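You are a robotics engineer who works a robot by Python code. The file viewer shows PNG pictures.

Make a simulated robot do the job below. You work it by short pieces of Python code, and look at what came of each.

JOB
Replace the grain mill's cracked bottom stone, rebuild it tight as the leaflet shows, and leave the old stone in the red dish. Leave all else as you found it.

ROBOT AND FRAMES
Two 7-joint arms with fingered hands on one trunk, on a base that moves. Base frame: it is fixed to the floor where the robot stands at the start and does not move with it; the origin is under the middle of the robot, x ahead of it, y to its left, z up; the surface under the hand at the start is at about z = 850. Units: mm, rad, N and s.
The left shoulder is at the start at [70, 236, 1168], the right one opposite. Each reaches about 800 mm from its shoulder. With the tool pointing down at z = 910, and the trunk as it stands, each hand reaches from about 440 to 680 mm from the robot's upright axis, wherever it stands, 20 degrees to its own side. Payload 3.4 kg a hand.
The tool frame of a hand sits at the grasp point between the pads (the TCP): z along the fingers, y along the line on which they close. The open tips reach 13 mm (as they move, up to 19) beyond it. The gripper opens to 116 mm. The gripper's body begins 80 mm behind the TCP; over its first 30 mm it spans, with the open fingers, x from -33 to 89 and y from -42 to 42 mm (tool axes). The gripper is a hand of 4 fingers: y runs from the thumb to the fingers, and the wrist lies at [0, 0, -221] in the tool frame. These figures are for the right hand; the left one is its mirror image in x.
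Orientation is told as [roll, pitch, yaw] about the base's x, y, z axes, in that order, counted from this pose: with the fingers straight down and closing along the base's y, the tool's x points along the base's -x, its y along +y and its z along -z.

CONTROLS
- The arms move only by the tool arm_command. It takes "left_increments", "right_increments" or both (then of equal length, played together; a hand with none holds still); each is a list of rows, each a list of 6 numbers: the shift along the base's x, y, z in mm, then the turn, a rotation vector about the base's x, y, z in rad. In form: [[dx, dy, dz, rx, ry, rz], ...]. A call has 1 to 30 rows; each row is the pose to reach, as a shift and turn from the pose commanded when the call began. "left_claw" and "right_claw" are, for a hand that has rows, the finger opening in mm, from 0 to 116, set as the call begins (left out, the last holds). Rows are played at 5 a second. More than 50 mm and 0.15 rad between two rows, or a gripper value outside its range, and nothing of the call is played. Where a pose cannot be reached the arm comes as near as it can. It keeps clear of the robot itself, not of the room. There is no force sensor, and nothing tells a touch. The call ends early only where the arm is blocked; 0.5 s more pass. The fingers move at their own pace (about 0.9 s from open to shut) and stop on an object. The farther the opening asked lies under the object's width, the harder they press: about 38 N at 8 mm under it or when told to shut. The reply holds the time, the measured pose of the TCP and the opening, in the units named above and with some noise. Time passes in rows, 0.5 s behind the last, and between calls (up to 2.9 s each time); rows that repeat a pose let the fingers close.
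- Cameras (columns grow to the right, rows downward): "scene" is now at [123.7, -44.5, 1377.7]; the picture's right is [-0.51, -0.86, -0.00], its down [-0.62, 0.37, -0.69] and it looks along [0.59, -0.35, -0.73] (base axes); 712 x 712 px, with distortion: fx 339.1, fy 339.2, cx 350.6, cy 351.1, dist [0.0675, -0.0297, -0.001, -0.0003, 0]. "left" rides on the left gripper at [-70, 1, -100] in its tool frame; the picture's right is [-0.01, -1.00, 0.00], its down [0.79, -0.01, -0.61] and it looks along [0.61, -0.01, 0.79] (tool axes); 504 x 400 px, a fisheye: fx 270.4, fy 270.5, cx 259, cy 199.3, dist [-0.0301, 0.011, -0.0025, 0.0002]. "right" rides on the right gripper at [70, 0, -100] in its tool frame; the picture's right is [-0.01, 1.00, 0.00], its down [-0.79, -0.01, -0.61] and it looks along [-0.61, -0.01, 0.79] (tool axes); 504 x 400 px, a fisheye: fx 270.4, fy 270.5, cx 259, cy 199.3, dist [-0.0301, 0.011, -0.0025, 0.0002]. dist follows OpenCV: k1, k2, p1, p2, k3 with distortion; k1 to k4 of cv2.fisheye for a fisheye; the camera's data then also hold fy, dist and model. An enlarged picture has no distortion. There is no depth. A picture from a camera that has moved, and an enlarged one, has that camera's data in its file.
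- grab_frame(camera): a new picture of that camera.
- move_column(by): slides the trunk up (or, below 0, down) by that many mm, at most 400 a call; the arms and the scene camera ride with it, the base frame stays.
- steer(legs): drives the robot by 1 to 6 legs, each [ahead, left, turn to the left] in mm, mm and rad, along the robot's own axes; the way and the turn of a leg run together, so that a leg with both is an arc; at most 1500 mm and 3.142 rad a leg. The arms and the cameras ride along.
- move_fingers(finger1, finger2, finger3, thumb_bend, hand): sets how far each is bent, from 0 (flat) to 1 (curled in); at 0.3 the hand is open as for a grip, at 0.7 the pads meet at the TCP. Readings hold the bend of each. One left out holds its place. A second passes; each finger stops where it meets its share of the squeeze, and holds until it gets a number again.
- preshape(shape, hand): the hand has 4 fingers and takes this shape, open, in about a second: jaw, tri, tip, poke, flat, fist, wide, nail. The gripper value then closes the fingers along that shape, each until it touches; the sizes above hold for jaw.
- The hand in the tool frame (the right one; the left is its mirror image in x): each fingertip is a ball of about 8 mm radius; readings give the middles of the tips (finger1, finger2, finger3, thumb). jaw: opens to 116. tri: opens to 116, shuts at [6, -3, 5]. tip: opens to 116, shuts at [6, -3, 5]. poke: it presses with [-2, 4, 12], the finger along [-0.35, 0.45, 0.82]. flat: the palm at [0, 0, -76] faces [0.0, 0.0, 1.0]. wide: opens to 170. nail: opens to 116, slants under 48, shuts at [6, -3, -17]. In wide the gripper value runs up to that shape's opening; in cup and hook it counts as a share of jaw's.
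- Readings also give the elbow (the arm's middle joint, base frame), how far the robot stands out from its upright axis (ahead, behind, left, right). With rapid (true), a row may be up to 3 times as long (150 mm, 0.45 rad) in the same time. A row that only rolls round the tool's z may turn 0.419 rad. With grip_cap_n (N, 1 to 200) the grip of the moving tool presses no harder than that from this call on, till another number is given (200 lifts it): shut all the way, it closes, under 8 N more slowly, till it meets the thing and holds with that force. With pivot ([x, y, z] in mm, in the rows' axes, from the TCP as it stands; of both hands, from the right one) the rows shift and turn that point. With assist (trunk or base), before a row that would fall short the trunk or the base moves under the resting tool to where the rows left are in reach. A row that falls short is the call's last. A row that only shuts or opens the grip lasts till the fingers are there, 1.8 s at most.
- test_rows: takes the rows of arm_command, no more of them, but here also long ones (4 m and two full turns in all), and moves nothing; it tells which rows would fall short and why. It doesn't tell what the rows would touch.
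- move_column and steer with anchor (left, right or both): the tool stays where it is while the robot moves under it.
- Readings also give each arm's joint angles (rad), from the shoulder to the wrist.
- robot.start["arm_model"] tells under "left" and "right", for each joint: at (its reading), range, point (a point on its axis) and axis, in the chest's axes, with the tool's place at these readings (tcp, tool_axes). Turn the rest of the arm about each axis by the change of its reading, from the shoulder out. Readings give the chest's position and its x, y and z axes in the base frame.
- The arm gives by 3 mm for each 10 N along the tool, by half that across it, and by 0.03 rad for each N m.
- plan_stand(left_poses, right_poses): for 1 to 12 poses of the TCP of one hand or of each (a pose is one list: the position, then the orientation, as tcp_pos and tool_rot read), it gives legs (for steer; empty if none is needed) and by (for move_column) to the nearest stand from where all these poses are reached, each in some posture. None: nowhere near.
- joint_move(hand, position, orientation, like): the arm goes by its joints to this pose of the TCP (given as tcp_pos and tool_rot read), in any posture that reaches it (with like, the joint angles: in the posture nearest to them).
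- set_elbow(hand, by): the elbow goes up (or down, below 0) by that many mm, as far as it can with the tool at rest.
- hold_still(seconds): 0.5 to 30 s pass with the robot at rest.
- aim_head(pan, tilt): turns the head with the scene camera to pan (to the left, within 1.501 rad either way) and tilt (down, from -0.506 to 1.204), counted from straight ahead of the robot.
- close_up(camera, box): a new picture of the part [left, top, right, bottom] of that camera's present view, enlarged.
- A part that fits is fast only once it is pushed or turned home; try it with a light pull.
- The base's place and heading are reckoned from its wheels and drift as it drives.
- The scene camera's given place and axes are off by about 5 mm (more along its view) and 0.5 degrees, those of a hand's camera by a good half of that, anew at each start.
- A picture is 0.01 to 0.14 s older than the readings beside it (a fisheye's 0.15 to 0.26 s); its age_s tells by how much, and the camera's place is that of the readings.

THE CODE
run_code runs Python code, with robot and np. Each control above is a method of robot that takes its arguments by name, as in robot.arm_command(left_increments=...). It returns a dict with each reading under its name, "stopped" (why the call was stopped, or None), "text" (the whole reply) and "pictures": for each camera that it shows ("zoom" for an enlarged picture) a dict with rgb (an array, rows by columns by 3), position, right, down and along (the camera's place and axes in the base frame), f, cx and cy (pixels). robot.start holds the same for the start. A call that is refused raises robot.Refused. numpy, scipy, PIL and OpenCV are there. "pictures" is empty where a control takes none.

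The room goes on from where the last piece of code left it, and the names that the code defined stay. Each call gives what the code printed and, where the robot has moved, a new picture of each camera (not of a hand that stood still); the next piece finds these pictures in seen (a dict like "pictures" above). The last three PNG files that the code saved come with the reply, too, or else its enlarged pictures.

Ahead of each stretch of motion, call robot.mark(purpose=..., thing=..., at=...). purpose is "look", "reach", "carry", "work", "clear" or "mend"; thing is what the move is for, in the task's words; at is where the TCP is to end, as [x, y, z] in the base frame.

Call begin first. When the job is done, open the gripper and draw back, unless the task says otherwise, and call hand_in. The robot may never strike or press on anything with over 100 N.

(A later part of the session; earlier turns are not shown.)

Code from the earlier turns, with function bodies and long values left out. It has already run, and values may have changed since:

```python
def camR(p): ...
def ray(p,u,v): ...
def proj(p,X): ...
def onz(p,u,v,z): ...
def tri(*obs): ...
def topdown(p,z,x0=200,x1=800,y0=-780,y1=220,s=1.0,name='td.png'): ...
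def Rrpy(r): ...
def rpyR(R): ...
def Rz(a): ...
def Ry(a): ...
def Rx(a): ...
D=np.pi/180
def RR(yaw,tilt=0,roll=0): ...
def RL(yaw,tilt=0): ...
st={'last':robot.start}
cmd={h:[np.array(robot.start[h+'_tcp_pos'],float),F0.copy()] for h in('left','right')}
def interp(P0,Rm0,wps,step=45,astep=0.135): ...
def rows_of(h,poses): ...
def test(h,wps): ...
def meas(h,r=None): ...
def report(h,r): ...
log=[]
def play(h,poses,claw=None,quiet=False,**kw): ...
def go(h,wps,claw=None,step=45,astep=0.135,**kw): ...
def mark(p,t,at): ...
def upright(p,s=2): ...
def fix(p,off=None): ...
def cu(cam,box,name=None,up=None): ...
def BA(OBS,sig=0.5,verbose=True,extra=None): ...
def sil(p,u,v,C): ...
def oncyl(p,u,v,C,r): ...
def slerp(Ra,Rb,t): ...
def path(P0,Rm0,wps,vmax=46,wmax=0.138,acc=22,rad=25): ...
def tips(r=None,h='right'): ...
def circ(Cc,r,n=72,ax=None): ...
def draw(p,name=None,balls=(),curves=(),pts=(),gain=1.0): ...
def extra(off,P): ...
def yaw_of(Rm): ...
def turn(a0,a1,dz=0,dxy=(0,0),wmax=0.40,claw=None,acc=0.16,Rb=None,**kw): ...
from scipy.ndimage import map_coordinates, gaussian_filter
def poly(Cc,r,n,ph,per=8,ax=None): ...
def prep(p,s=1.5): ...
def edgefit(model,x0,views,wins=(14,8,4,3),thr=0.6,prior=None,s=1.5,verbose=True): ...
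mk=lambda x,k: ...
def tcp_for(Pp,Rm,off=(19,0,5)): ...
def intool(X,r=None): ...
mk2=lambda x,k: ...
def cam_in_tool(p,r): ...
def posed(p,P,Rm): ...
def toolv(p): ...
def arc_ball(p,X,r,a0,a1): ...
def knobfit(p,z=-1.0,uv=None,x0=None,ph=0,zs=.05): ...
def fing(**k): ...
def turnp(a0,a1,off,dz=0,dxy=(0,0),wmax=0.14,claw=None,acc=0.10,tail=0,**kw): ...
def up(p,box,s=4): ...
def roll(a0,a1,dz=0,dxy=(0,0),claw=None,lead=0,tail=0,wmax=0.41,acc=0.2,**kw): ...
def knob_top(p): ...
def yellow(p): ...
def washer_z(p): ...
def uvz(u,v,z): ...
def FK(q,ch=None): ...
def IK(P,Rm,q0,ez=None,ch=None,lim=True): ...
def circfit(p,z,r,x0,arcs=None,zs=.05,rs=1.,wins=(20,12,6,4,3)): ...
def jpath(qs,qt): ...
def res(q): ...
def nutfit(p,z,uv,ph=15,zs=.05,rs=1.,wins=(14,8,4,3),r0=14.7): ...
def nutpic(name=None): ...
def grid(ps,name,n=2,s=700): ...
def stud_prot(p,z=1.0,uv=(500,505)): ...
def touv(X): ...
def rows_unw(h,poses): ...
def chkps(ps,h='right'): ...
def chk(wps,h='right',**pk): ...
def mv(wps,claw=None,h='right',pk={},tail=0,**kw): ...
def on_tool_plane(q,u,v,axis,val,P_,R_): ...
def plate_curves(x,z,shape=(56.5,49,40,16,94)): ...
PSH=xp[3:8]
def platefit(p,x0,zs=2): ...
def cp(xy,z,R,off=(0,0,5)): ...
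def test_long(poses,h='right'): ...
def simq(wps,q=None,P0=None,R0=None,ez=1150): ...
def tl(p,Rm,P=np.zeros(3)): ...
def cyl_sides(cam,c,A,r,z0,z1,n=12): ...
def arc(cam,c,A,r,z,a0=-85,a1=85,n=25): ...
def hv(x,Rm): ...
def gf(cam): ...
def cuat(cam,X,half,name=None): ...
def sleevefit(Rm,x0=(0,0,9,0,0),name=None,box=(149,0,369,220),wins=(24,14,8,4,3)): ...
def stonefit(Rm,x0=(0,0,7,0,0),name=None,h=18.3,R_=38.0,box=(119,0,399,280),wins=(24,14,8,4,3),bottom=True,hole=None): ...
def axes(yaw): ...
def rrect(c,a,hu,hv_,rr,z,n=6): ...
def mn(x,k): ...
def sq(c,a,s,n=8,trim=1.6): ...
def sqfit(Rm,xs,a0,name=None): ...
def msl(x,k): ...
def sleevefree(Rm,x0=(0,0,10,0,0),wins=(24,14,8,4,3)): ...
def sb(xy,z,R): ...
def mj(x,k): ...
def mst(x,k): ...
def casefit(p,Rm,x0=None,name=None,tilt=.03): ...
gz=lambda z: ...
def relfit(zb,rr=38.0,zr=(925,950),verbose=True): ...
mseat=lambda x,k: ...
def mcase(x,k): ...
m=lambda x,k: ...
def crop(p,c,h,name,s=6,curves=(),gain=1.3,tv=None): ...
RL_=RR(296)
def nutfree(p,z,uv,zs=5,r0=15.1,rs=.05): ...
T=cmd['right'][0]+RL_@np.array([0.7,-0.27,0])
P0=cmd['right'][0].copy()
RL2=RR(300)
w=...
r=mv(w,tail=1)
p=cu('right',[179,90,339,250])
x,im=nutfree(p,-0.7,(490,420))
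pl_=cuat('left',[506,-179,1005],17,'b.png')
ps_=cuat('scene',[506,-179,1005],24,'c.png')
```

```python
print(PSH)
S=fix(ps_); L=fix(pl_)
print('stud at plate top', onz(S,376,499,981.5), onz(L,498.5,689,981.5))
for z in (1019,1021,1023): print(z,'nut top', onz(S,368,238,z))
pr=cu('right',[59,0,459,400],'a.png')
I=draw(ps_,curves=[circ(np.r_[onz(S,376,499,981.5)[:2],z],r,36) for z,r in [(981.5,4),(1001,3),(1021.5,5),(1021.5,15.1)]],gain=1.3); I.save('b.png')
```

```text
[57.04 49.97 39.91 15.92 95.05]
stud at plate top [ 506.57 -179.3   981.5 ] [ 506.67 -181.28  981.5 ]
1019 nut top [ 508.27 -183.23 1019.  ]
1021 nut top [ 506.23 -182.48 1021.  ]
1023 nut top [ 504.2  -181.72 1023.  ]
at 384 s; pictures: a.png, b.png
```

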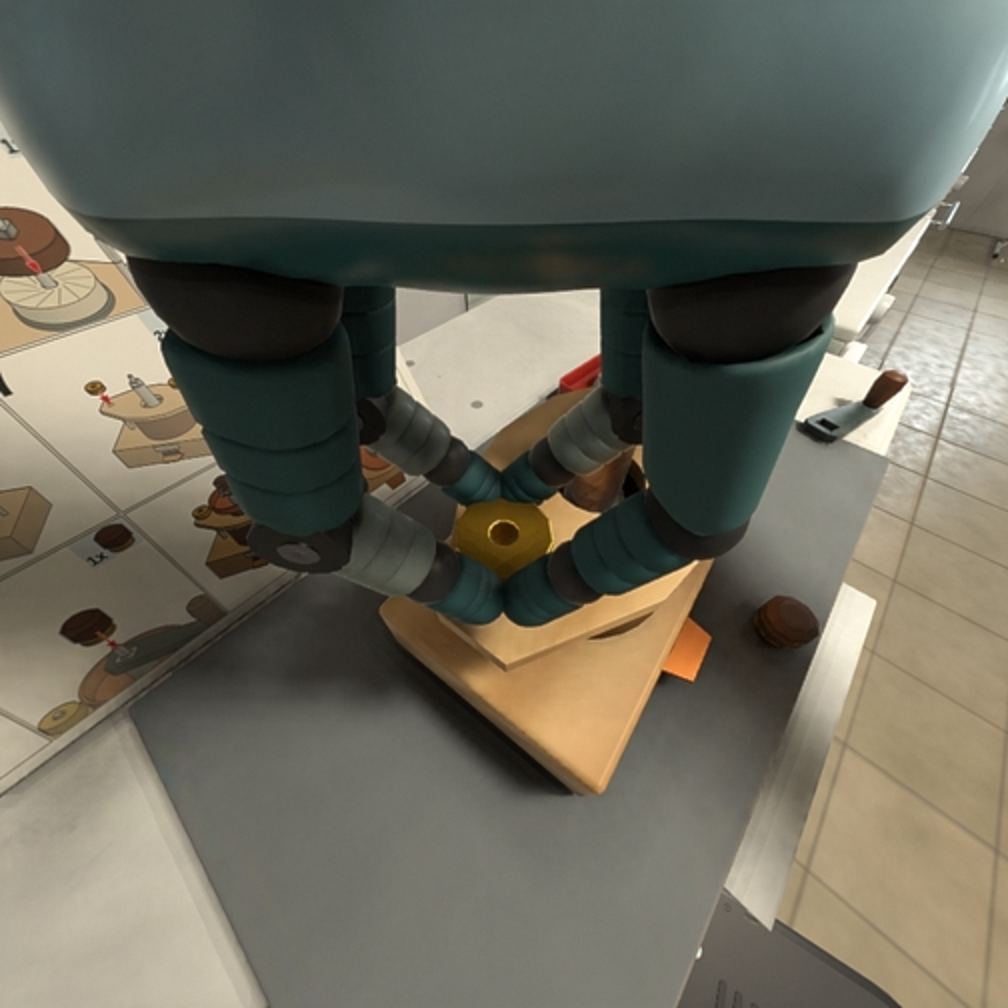

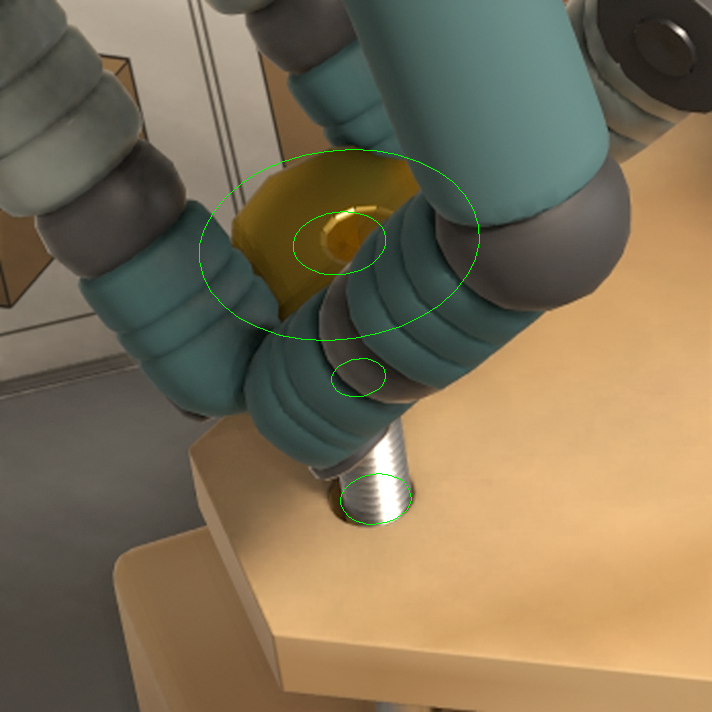

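```python
tv=fix(tl(p,RL2))
for zz in (-37.5,-38.5,-39.5):
    c=onz(tv,512,935,zz); e=onz(tv,243,735,zz); s_=onz(tv,1000,742,zz)
    ax,ay=hv(82.9),hv(-7.1)
    print(zz,c,e,np.linalg.norm(c-e), 'hole',c[:2]-17.05*np.array([np.cos(82.9*D),np.sin(82.9*D)])+15.92*np.array([np.cos(-7.1*D),np.sin(-7.1*D)]))
print('nut',RL2@np.array([0.73,-0.89,0]))
```

```text
Traceback (most recent call last):
  File "code179", line 5, in <module>
    ax,ay=hv(82.9),hv(-7.1)
          ~~^^^^^^
TypeError: hv() missing 1 required positional argument: 'Rm'
at 384 s; pictures: none, as the robot has not moved
```

```python
for zz in (-37.5,-38.5,-39.5):
    c=onz(tv,512,935,zz); e=onz(tv,243,735,zz)
    print(zz,c,e,np.linalg.norm(c-e), 'hole',c[:2]-17.05*np.array([np.cos(82.9*D),np.sin(82.9*D)])+15.92*np.array([np.cos(-7.1*D),np.sin(-7.1*D)]))
print('nut',RL2@np.array([0.73,-0.89,0]))
```

```text
-37.5 [-15.76  23.14 -37.5 ] [ 14.46  20.04 -37.5 ] 30.378700546356335 hole [-2.07  4.26]
-38.5 [-15.64  22.9  -38.5 ] [ 14.8   19.78 -38.5 ] 30.600361134903103 hole [-1.95  4.01]
-39.5 [-15.51  22.65 -39.5 ] [ 15.15  19.51 -39.5 ] 30.82202172344988 hole [-1.82  3.77]
nut [-1.14  0.19  0.  ]
at 384 s; pictures: none, as the robot has not moved
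```

```python
P0=cmd['right'][0].copy()
r=mv([((P0[0]-0.3,P0[1]+3.0,1016),RL2,5,1),((P0[0]-0.3,P0[1]+3.0,1014),RL2,4)],tail=1); print(r['right_fingertips'])
pl_=cuat('left',[506,-179,1005],17,'a.png')
ps_=cuat('scene',[506,-179,1005],24); S=fix(ps_)
A=onz(S,376,499,981.5)
draw(ps_,'b.png',curves=[circ(np.r_[A[:2],z],r,36) for z,r in [(981.5,4),(1016,5),(1016,15.1)]],gain=1.3)
```

```text
right t=385.5 cmd [ 506.7 -176.8 1014. ] err [ 2.  -1.2 -0.8] rot err mrad [-4.  0. -1.] w 4.0 bend [0.71, 0.71, 0.71, 0.68] j7 -2.766 stopped None
[[19.1, 6.6, 3.5], [-18.7, 5.9, 2.8], [-19.1, -5.6, 3.0], [18.5, -9.5, 3.1]]
at 385 s; pictures: scene, right, a.png, b.png
```

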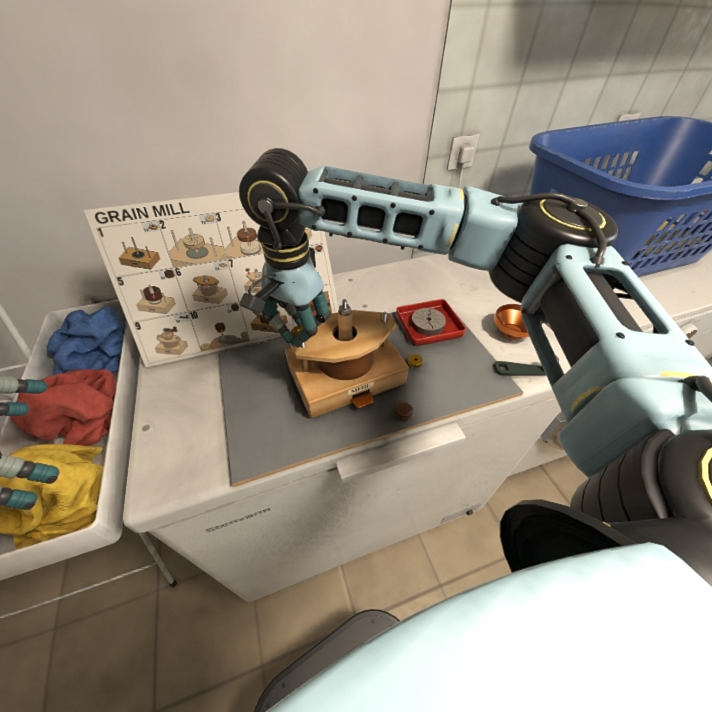

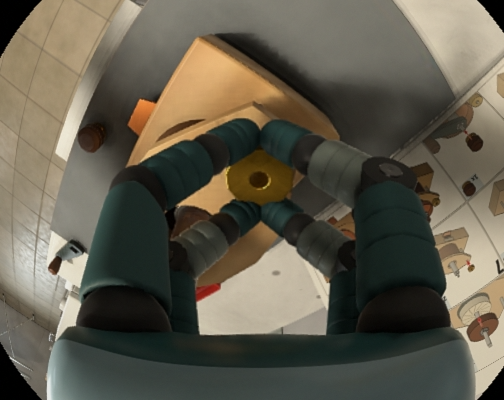

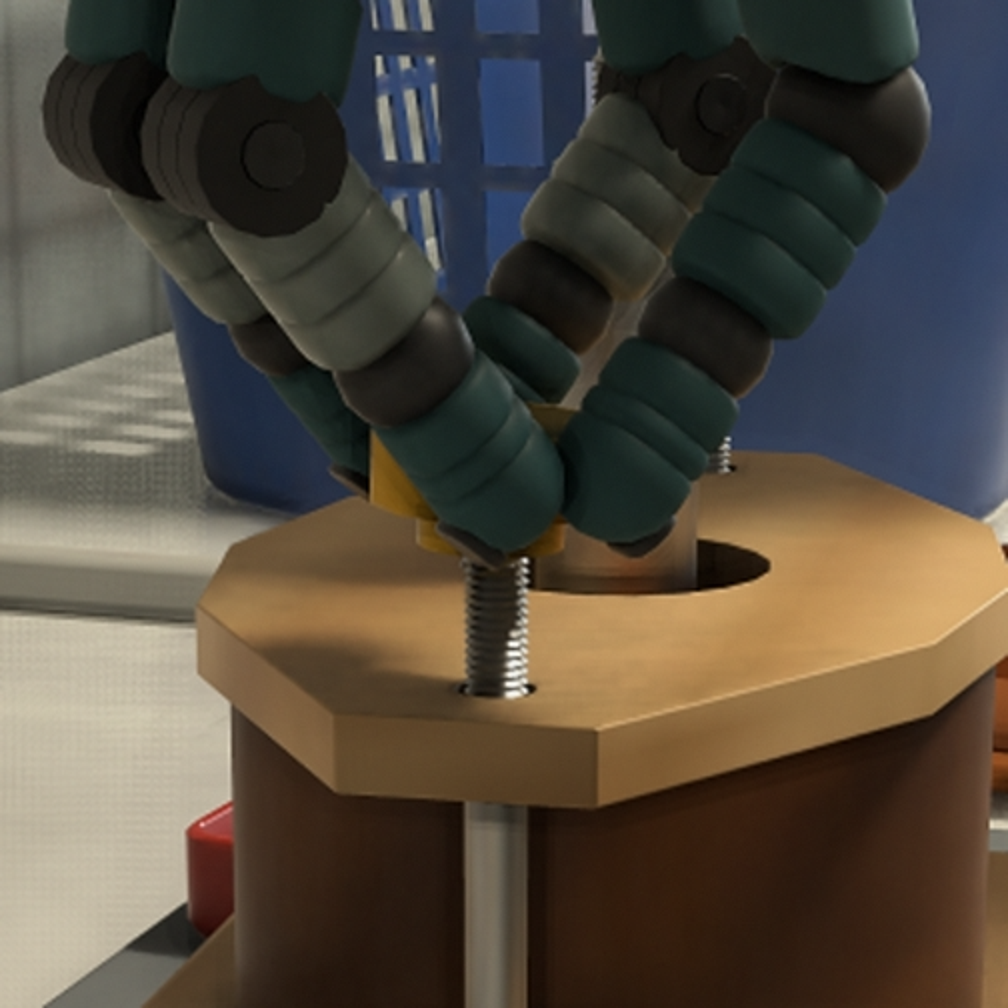

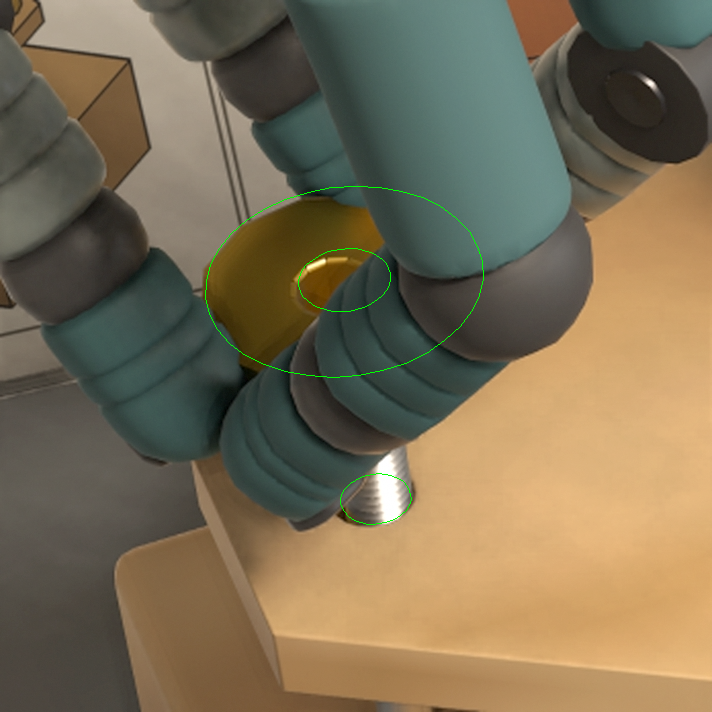

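```python
P0=cmd['right'][0].copy(); XY=P0[:2]+[-0.6,-0.2]
r=mv([((XY[0],XY[1],1013.6),RL2,3,0.2),((XY[0],XY[1],1008.5),RL2,3)],tail=1); print(r['right_fingertips'])
pl_=cuat('left',[506,-179,1005],17,'a.png')
p=cu('right',[179,90,339,250]); x,im=nutfree(p,-1,(500,420)); im.save('b.png')
```

```text
right t=386.3 cmd [ 506.1 -177.  1008.5] err [ 1.  -0.1  0.2] rot err mrad [-2.  1. -1.] w 4.1 bend [0.71, 0.71, 0.71, 0.68] j7 -2.763 stopped None
[[18.5, 7.9, 2.5], [-19.0, 5.9, 3.7], [-20.3, -7.3, 2.7], [18.5, -9.5, 3.1]]
nut [-0.69 -0.78 15.1  13.21  0.37] score 3.11
at 386 s; pictures: scene, right, a.png, b.png
```

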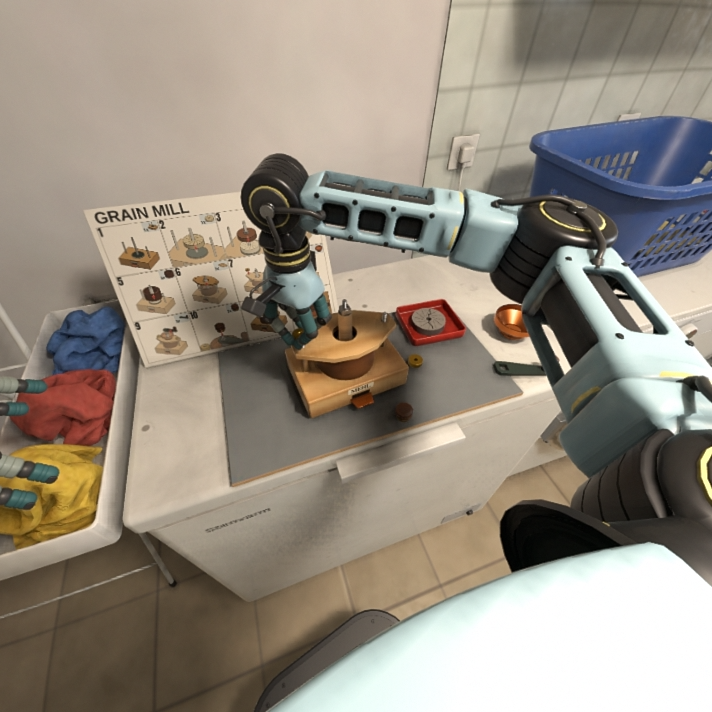

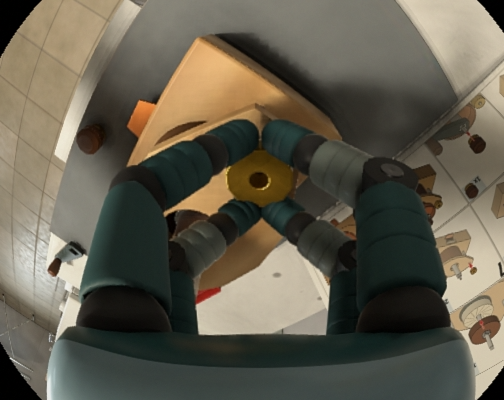

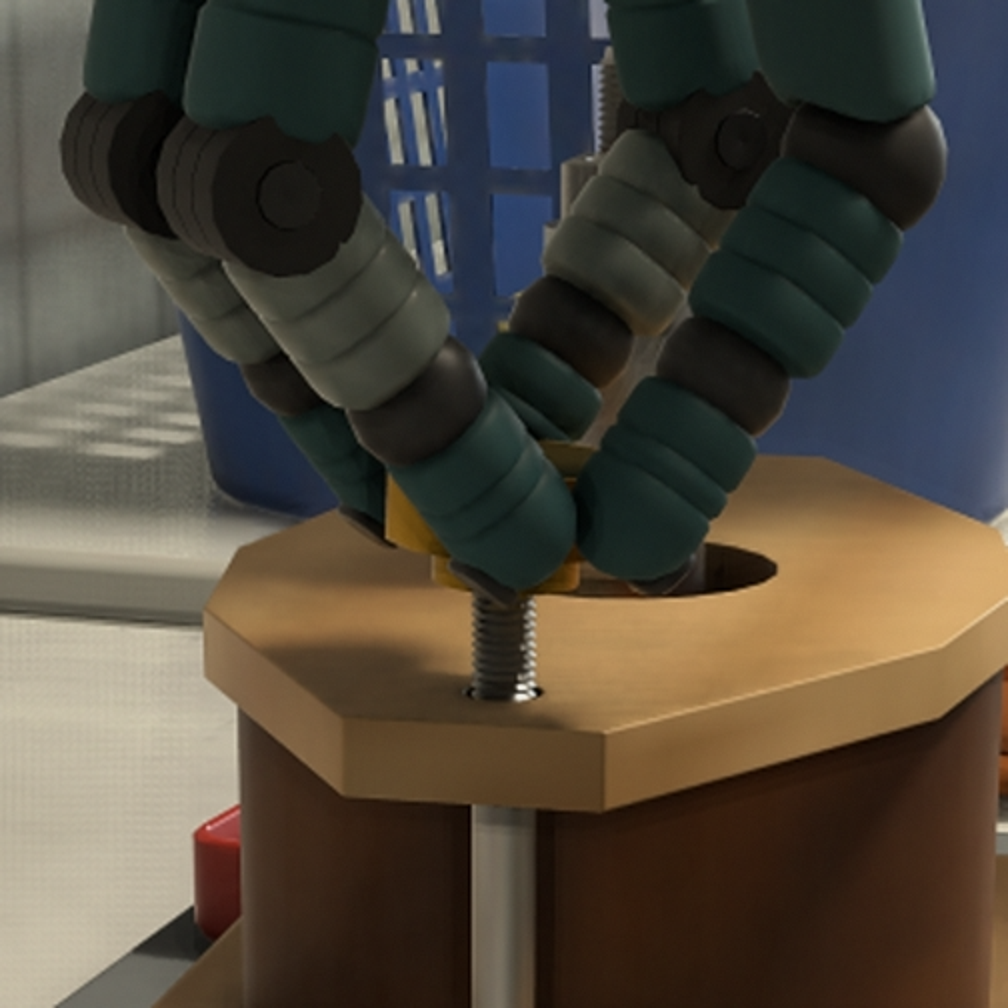

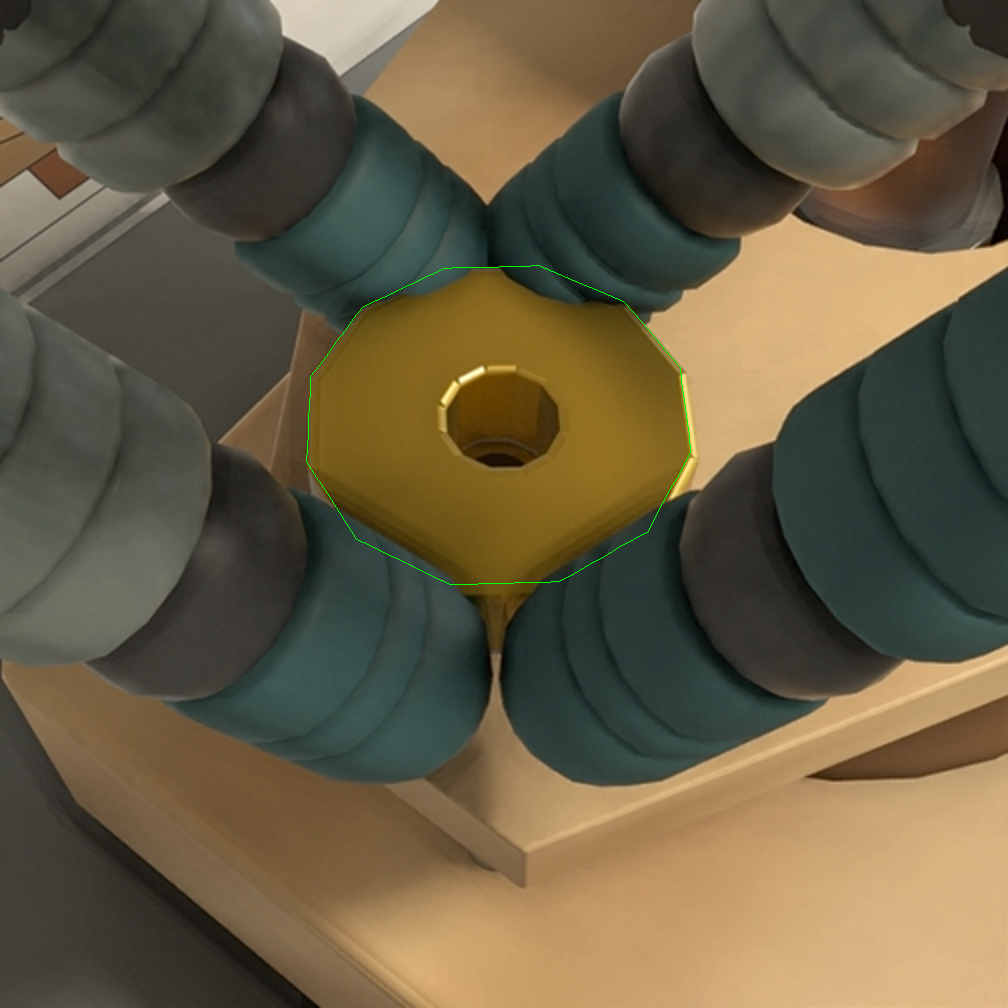

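```python
XL=np.array([505.8,-177.3])
mark('work','left brass nut',[XL[0],XL[1],997])
ps=path(cmd['right'][0],cmd['right'][1],[((XL[0],XL[1],998.4),RL2,4)])
old=cmd['right']; cmd['right']=[ps[-1][0].copy(),RL2]; ps2=roll(300,-28,dz=-1.3,tail=1); cmd['right']=old
print(len(ps),len(ps2))
r=play('right',ps+ps2); print(r['right_fingertips'])
pl_=cuat('left',[506,-179,995],17,'a.png')
p=cu('right',[179,90,339,250]); x,im=nutfree(p,-1,(500,420)); im.save('b.png')
```

```text
3 17
right t=390.8 cmd [ 505.8 -177.3  997.1] err [ 2.3 -2.2  0.6] rot err mrad [-2.  0. -8.] w 4.6 bend [0.71, 0.71, 0.71, 0.68] j7 2.965 stopped None
[[19.7, 6.9, 2.8], [-19.0, 7.3, 2.9], [-19.3, -6.5, 2.4], [18.5, -9.5, 3.1]]
nut [ 0.6  -0.56 15.1   9.87 -2.31] score 3.28
at 391 s; pictures: scene, right, a.png, b.png
```

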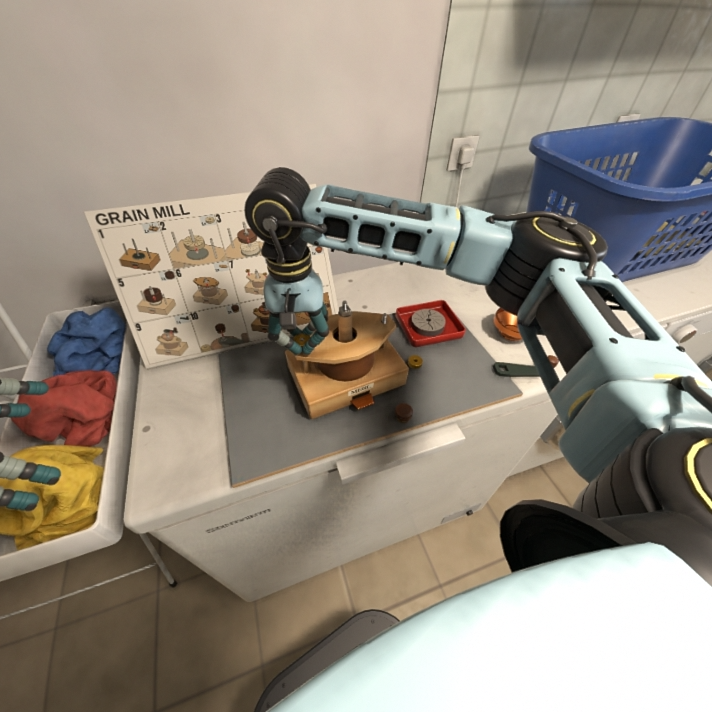

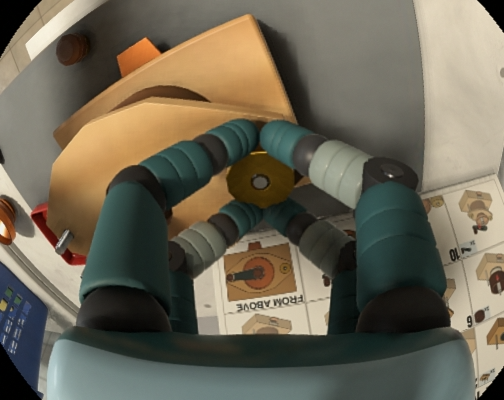

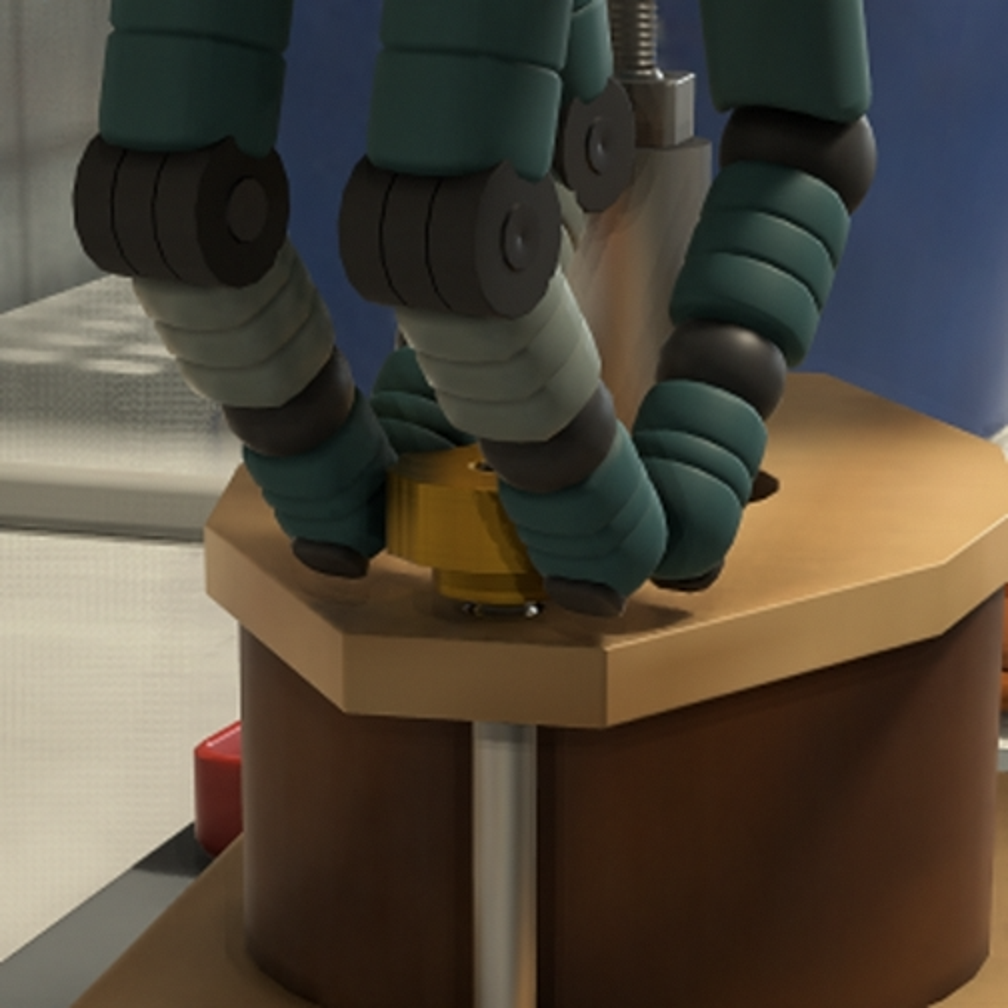

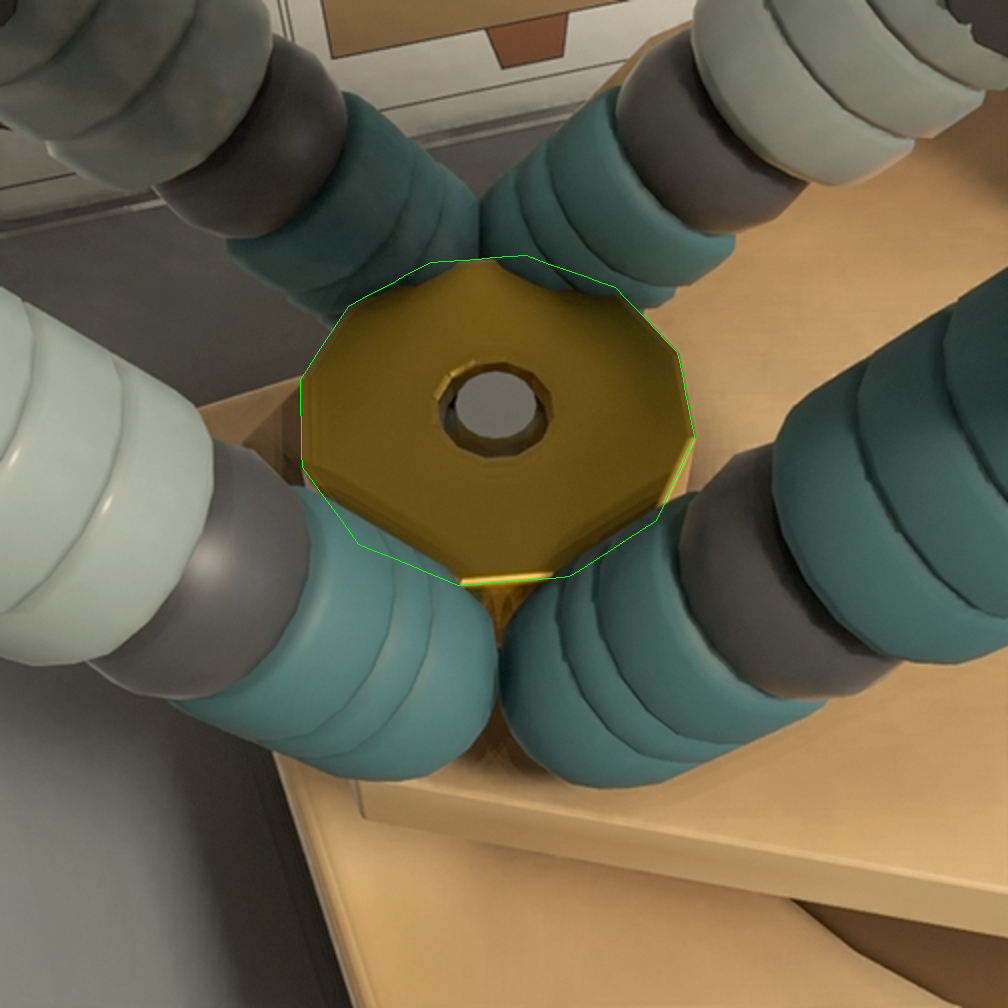

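```python
def nutlook(name='a.png',z=0.5,uv=(497,425)):
    p=cu('right',[179,90,339,250]); x,im=nutfree(p,z,uv); 
    tv=toolv(p); c=proj(fix(tv),[x[0],x[1],x[4]])[0]
    a=p['rgb'].astype(float); H,W=a.shape[:2]; yy,xx=np.mgrid[:H,:W]
    from scipy.ndimage import label,binary_opening
    c0=(int(c[1])-12,int(c[0])); ref=a[c0[0]-5:c0[0]+5,c0[1]-5:c0[1]+5].reshape(-1,3).mean(0)
    mk=(np.abs(a-ref).max(2)<14)&(np.hypot(xx-c[0],yy-c[1]+10)<70); lb,n=label(binary_opening(mk,iterations=4)); mk=lb==lb[c0]
    zs=np.linspace(x[4]-7,x[4]+5,121); pv=proj(fix(tv),np.stack([zs*0+x[0],zs*0+x[1],zs],1))[:,1]
    prot=x[4]-np.interp(yy[mk].mean(),pv,zs)
    Pm,Rm=meas('right'); yaw=np.degrees(st['last']['right_tool_rot'][2])
    v=Rm@np.array([np.cos(x[3]*D),np.sin(x[3]*D),0]); ph=np.degrees(np.arctan2(v[1],v[0]))
    print('stud proud %.2f (px %d)  phase rel mill %.1f  nut in cmd terms'%(prot,mk.sum(),(ph+7.1)%30), (cmd['right'][0]+cmd['right'][1]@np.array([x[0],x[1],x[4]])).round(2))
    if name: im.save(name)
    return x,prot
r=play('right',roll(-28,300,dz=2.1,dxy=(0.3,-0.6),lead=2,tail=1),claw=30); print(r['right_fingertips'])
x,pr=nutlook()
pl_=cuat('left',[506,-179,995],17,'b.png')
```

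```text
right t=395.5 cmd [ 506.1 -177.9  999.2] err [ 0.7 -0.1  0.3] rot err mrad [-3.  1.  6.] w 29.7 bend [0.6, 0.6, 0.59, 0.6] j7 -2.77 stopped None
[[18.8, 22.7, 5.8], [-18.9, 22.7, 5.7], [-18.5, -23.5, 4.6], [19.0, -23.4, 5.5]]
nut [-0.39 -0.14 15.1   9.23 -0.78] score 3.81
stud proud 0.52 (px 3827)  phase rel mill 28.2  nut in cmd terms [ 506.17 -178.31  999.98]
at 395 s; pictures: scene, right, a.png, b.png
```

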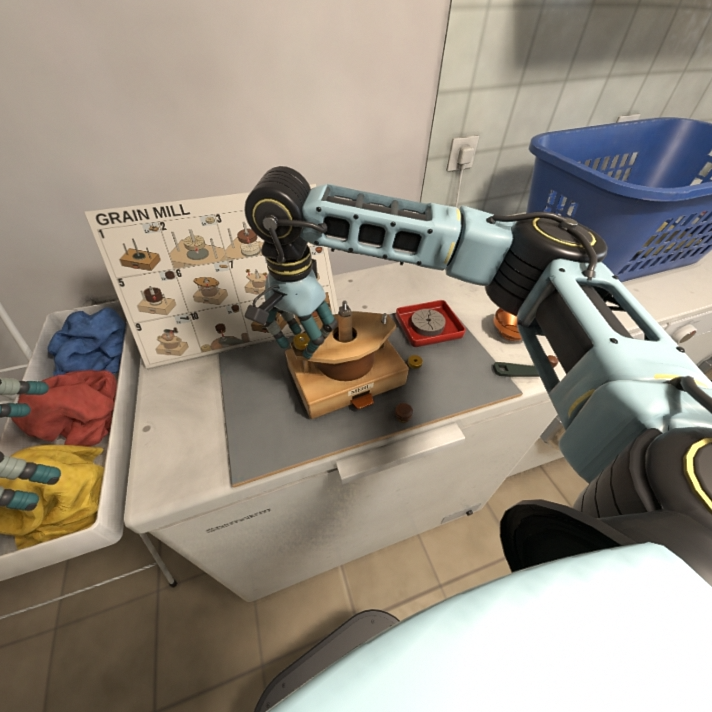

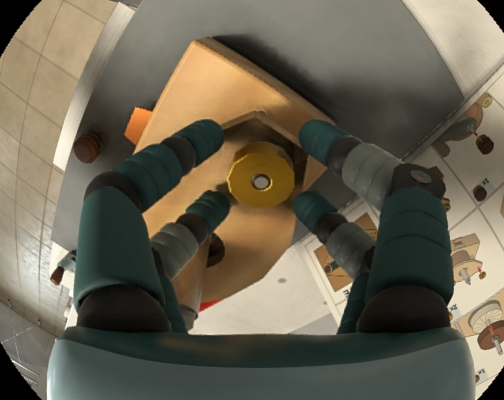

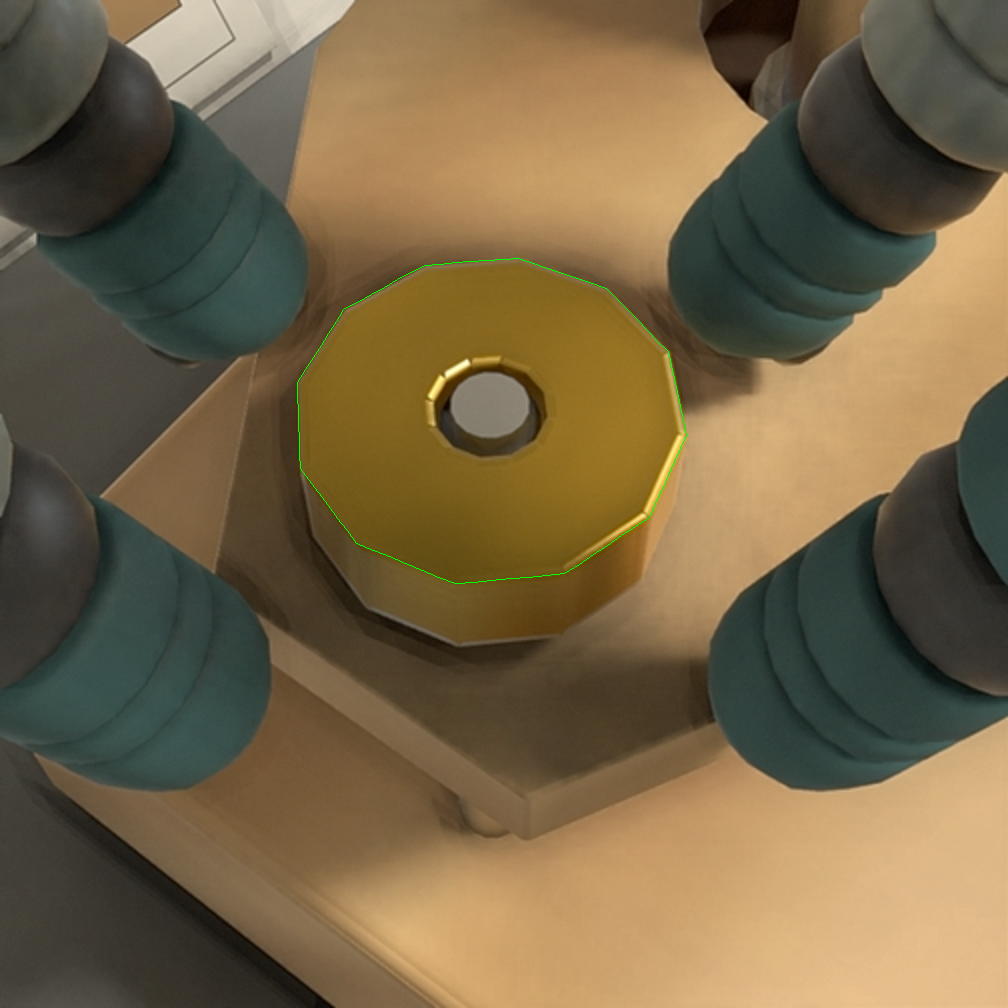

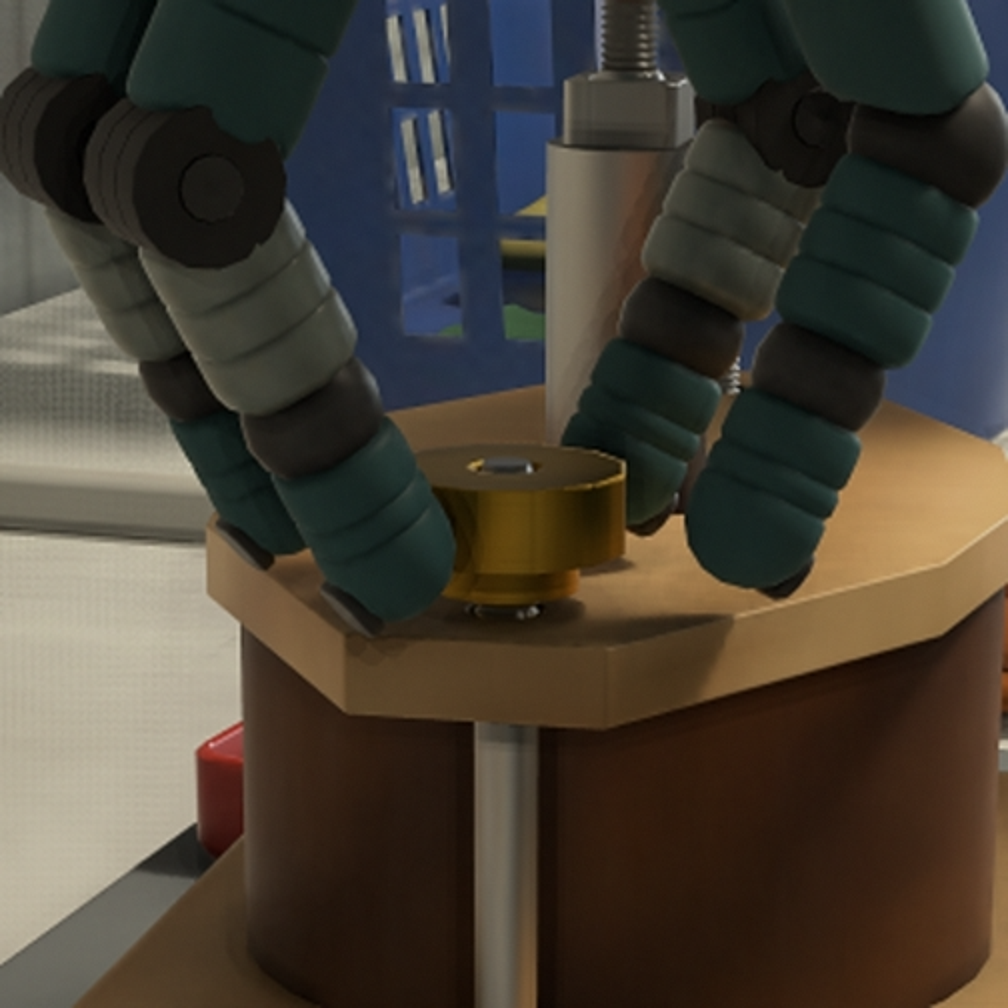

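```python
cmd['right'][0]=cmd['right'][0]+0  # unchanged
ps=roll(300,-28,dz=-1.2,dxy=(0.8,-1.2),lead=2)
r=play('right',ps,claw=4,grip_cap_n=8); print(r['right_fingertips'])
r=play('right',roll(-28,300,dz=0.3,dxy=(-0.7,0.8),lead=2,tail=1),claw=30); print(r['right_fingertips'])
x,pr=nutlook()
pl_=cuat('left',[506,-179,995],17,'b.png')
```

```text
right t=400.4 cmd [ 506.9 -179.1  998. ] err [-1.  -0.4  0.1] rot err mrad [4. 0. 1.] w 4.6 bend [0.7, 0.69, 0.7, 0.69] j7 2.946 stopped None
[[18.1, 9.4, 3.7], [-19.0, 9.5, 4.7], [-18.0, -7.8, 4.7], [17.7, -8.7, 4.0]]
right t=405.2 cmd [ 506.2 -178.3  998.3] err [-0.4 -0.4  0. ] rot err mrad [-2.  2.  1.] w 29.9 bend [0.59, 0.6, 0.6, 0.6] j7 -2.772 stopped None
[[19.0, 23.0, 5.0], [-18.6, 22.9, 5.7], [-19.3, -22.5, 3.7], [19.4, -22.8, 5.0]]
nut [ 0.61  0.75 15.1  22.45 -0.43] score 3.81
stud proud 1.55 (px 3920)  phase rel mill 14.7  nut in cmd terms [ 506.55 -177.39  998.73]
at 405 s; pictures: scene, a.png, b.png
```

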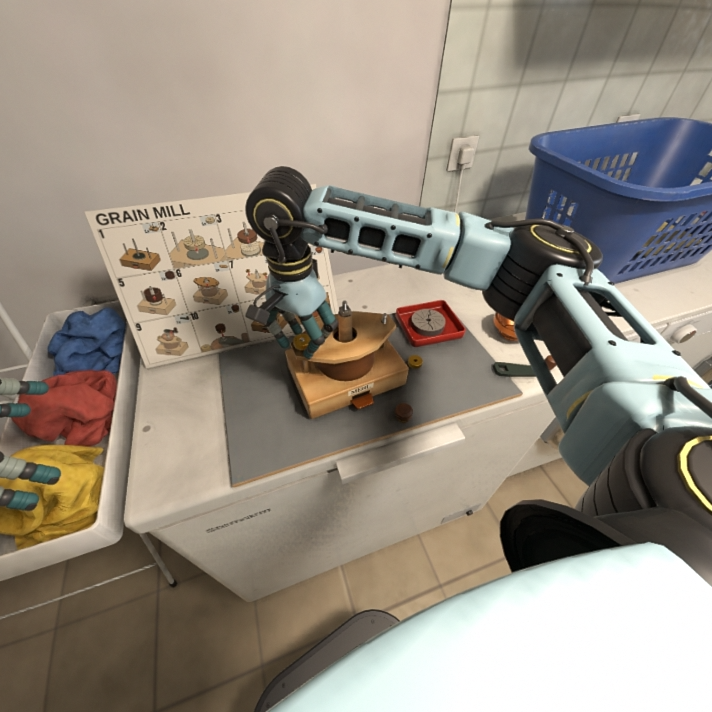

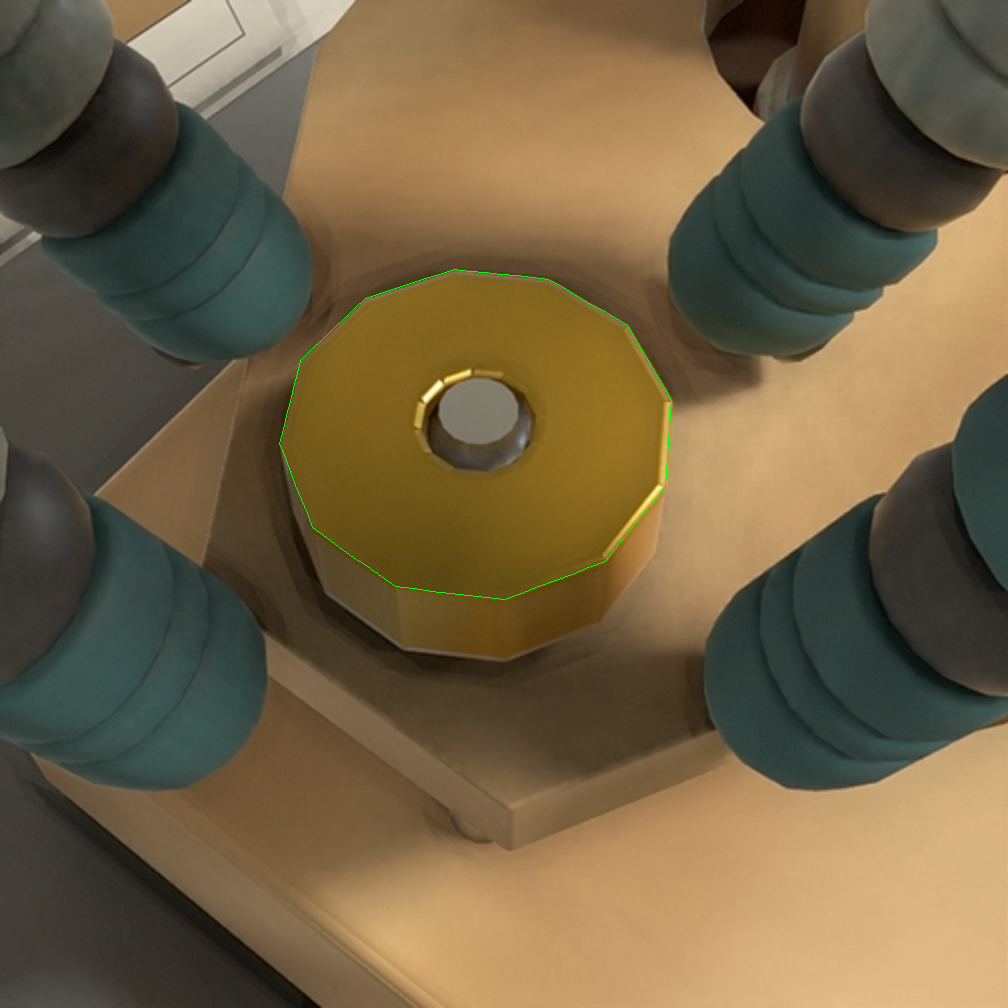

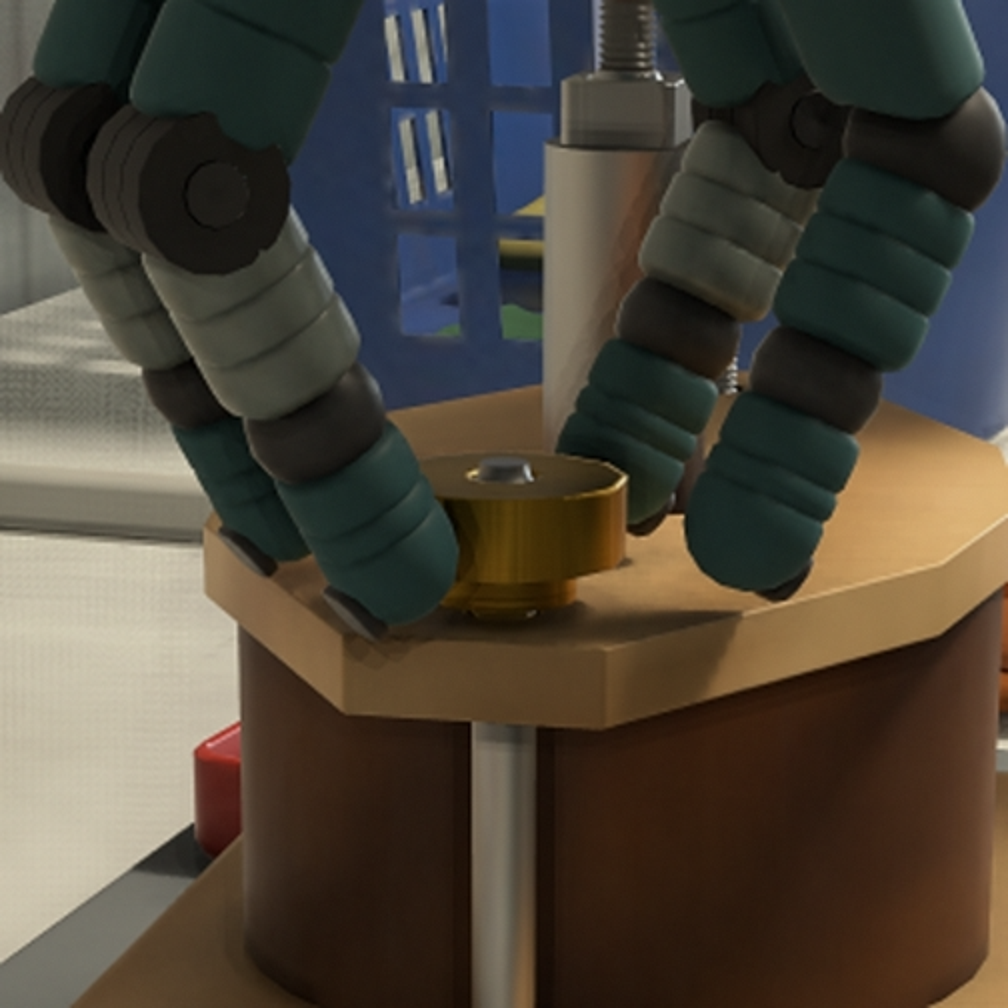

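```python
ps=roll(300,-28,dz=-1.2,dxy=(0.5,-0.2),lead=2)
r=play('right',ps,claw=4,grip_cap_n=8); print(r['right_fingertips'])
r=play('right',roll(-28,300,dz=0.2,dxy=(-0.3,0.6),lead=2,tail=1),claw=30); print(r['right_fingertips'])
x,pr=nutlook()
pl_=cuat('left',[506,-179,995],17,'b.png')
```

```text
right t=410.0 cmd [ 506.7 -178.5  997.1] err [-0.  -0.6  0. ] rot err mrad [-0. -2.  3.] w 5.1 bend [0.7, 0.7, 0.69, 0.68] j7 2.946 stopped None
[[19.1, 8.1, 3.3], [-19.5, 9.5, 3.9], [-18.9, -9.1, 4.8], [18.8, -8.3, 4.1]]
right t=414.9 cmd [ 506.4 -177.9  997.3] err [-0.  -0.8 -0.3] rot err mrad [0. 0. 3.] w 29.0 bend [0.59, 0.6, 0.6, 0.6] j7 -2.77 stopped None
[[19.8, 24.4, 4.0], [-19.7, 22.9, 5.0], [-19.8, -22.5, 3.7], [19.1, -22.6, 4.5]]
nut [-0.01 -0.47 15.1   9.05 -0.79] score 3.9
stud proud 2.64 (px 3936)  phase rel mill 28.2  nut in cmd terms [ 505.99 -178.15  998.09]
at 415 s; pictures: scene, a.png, b.png
```

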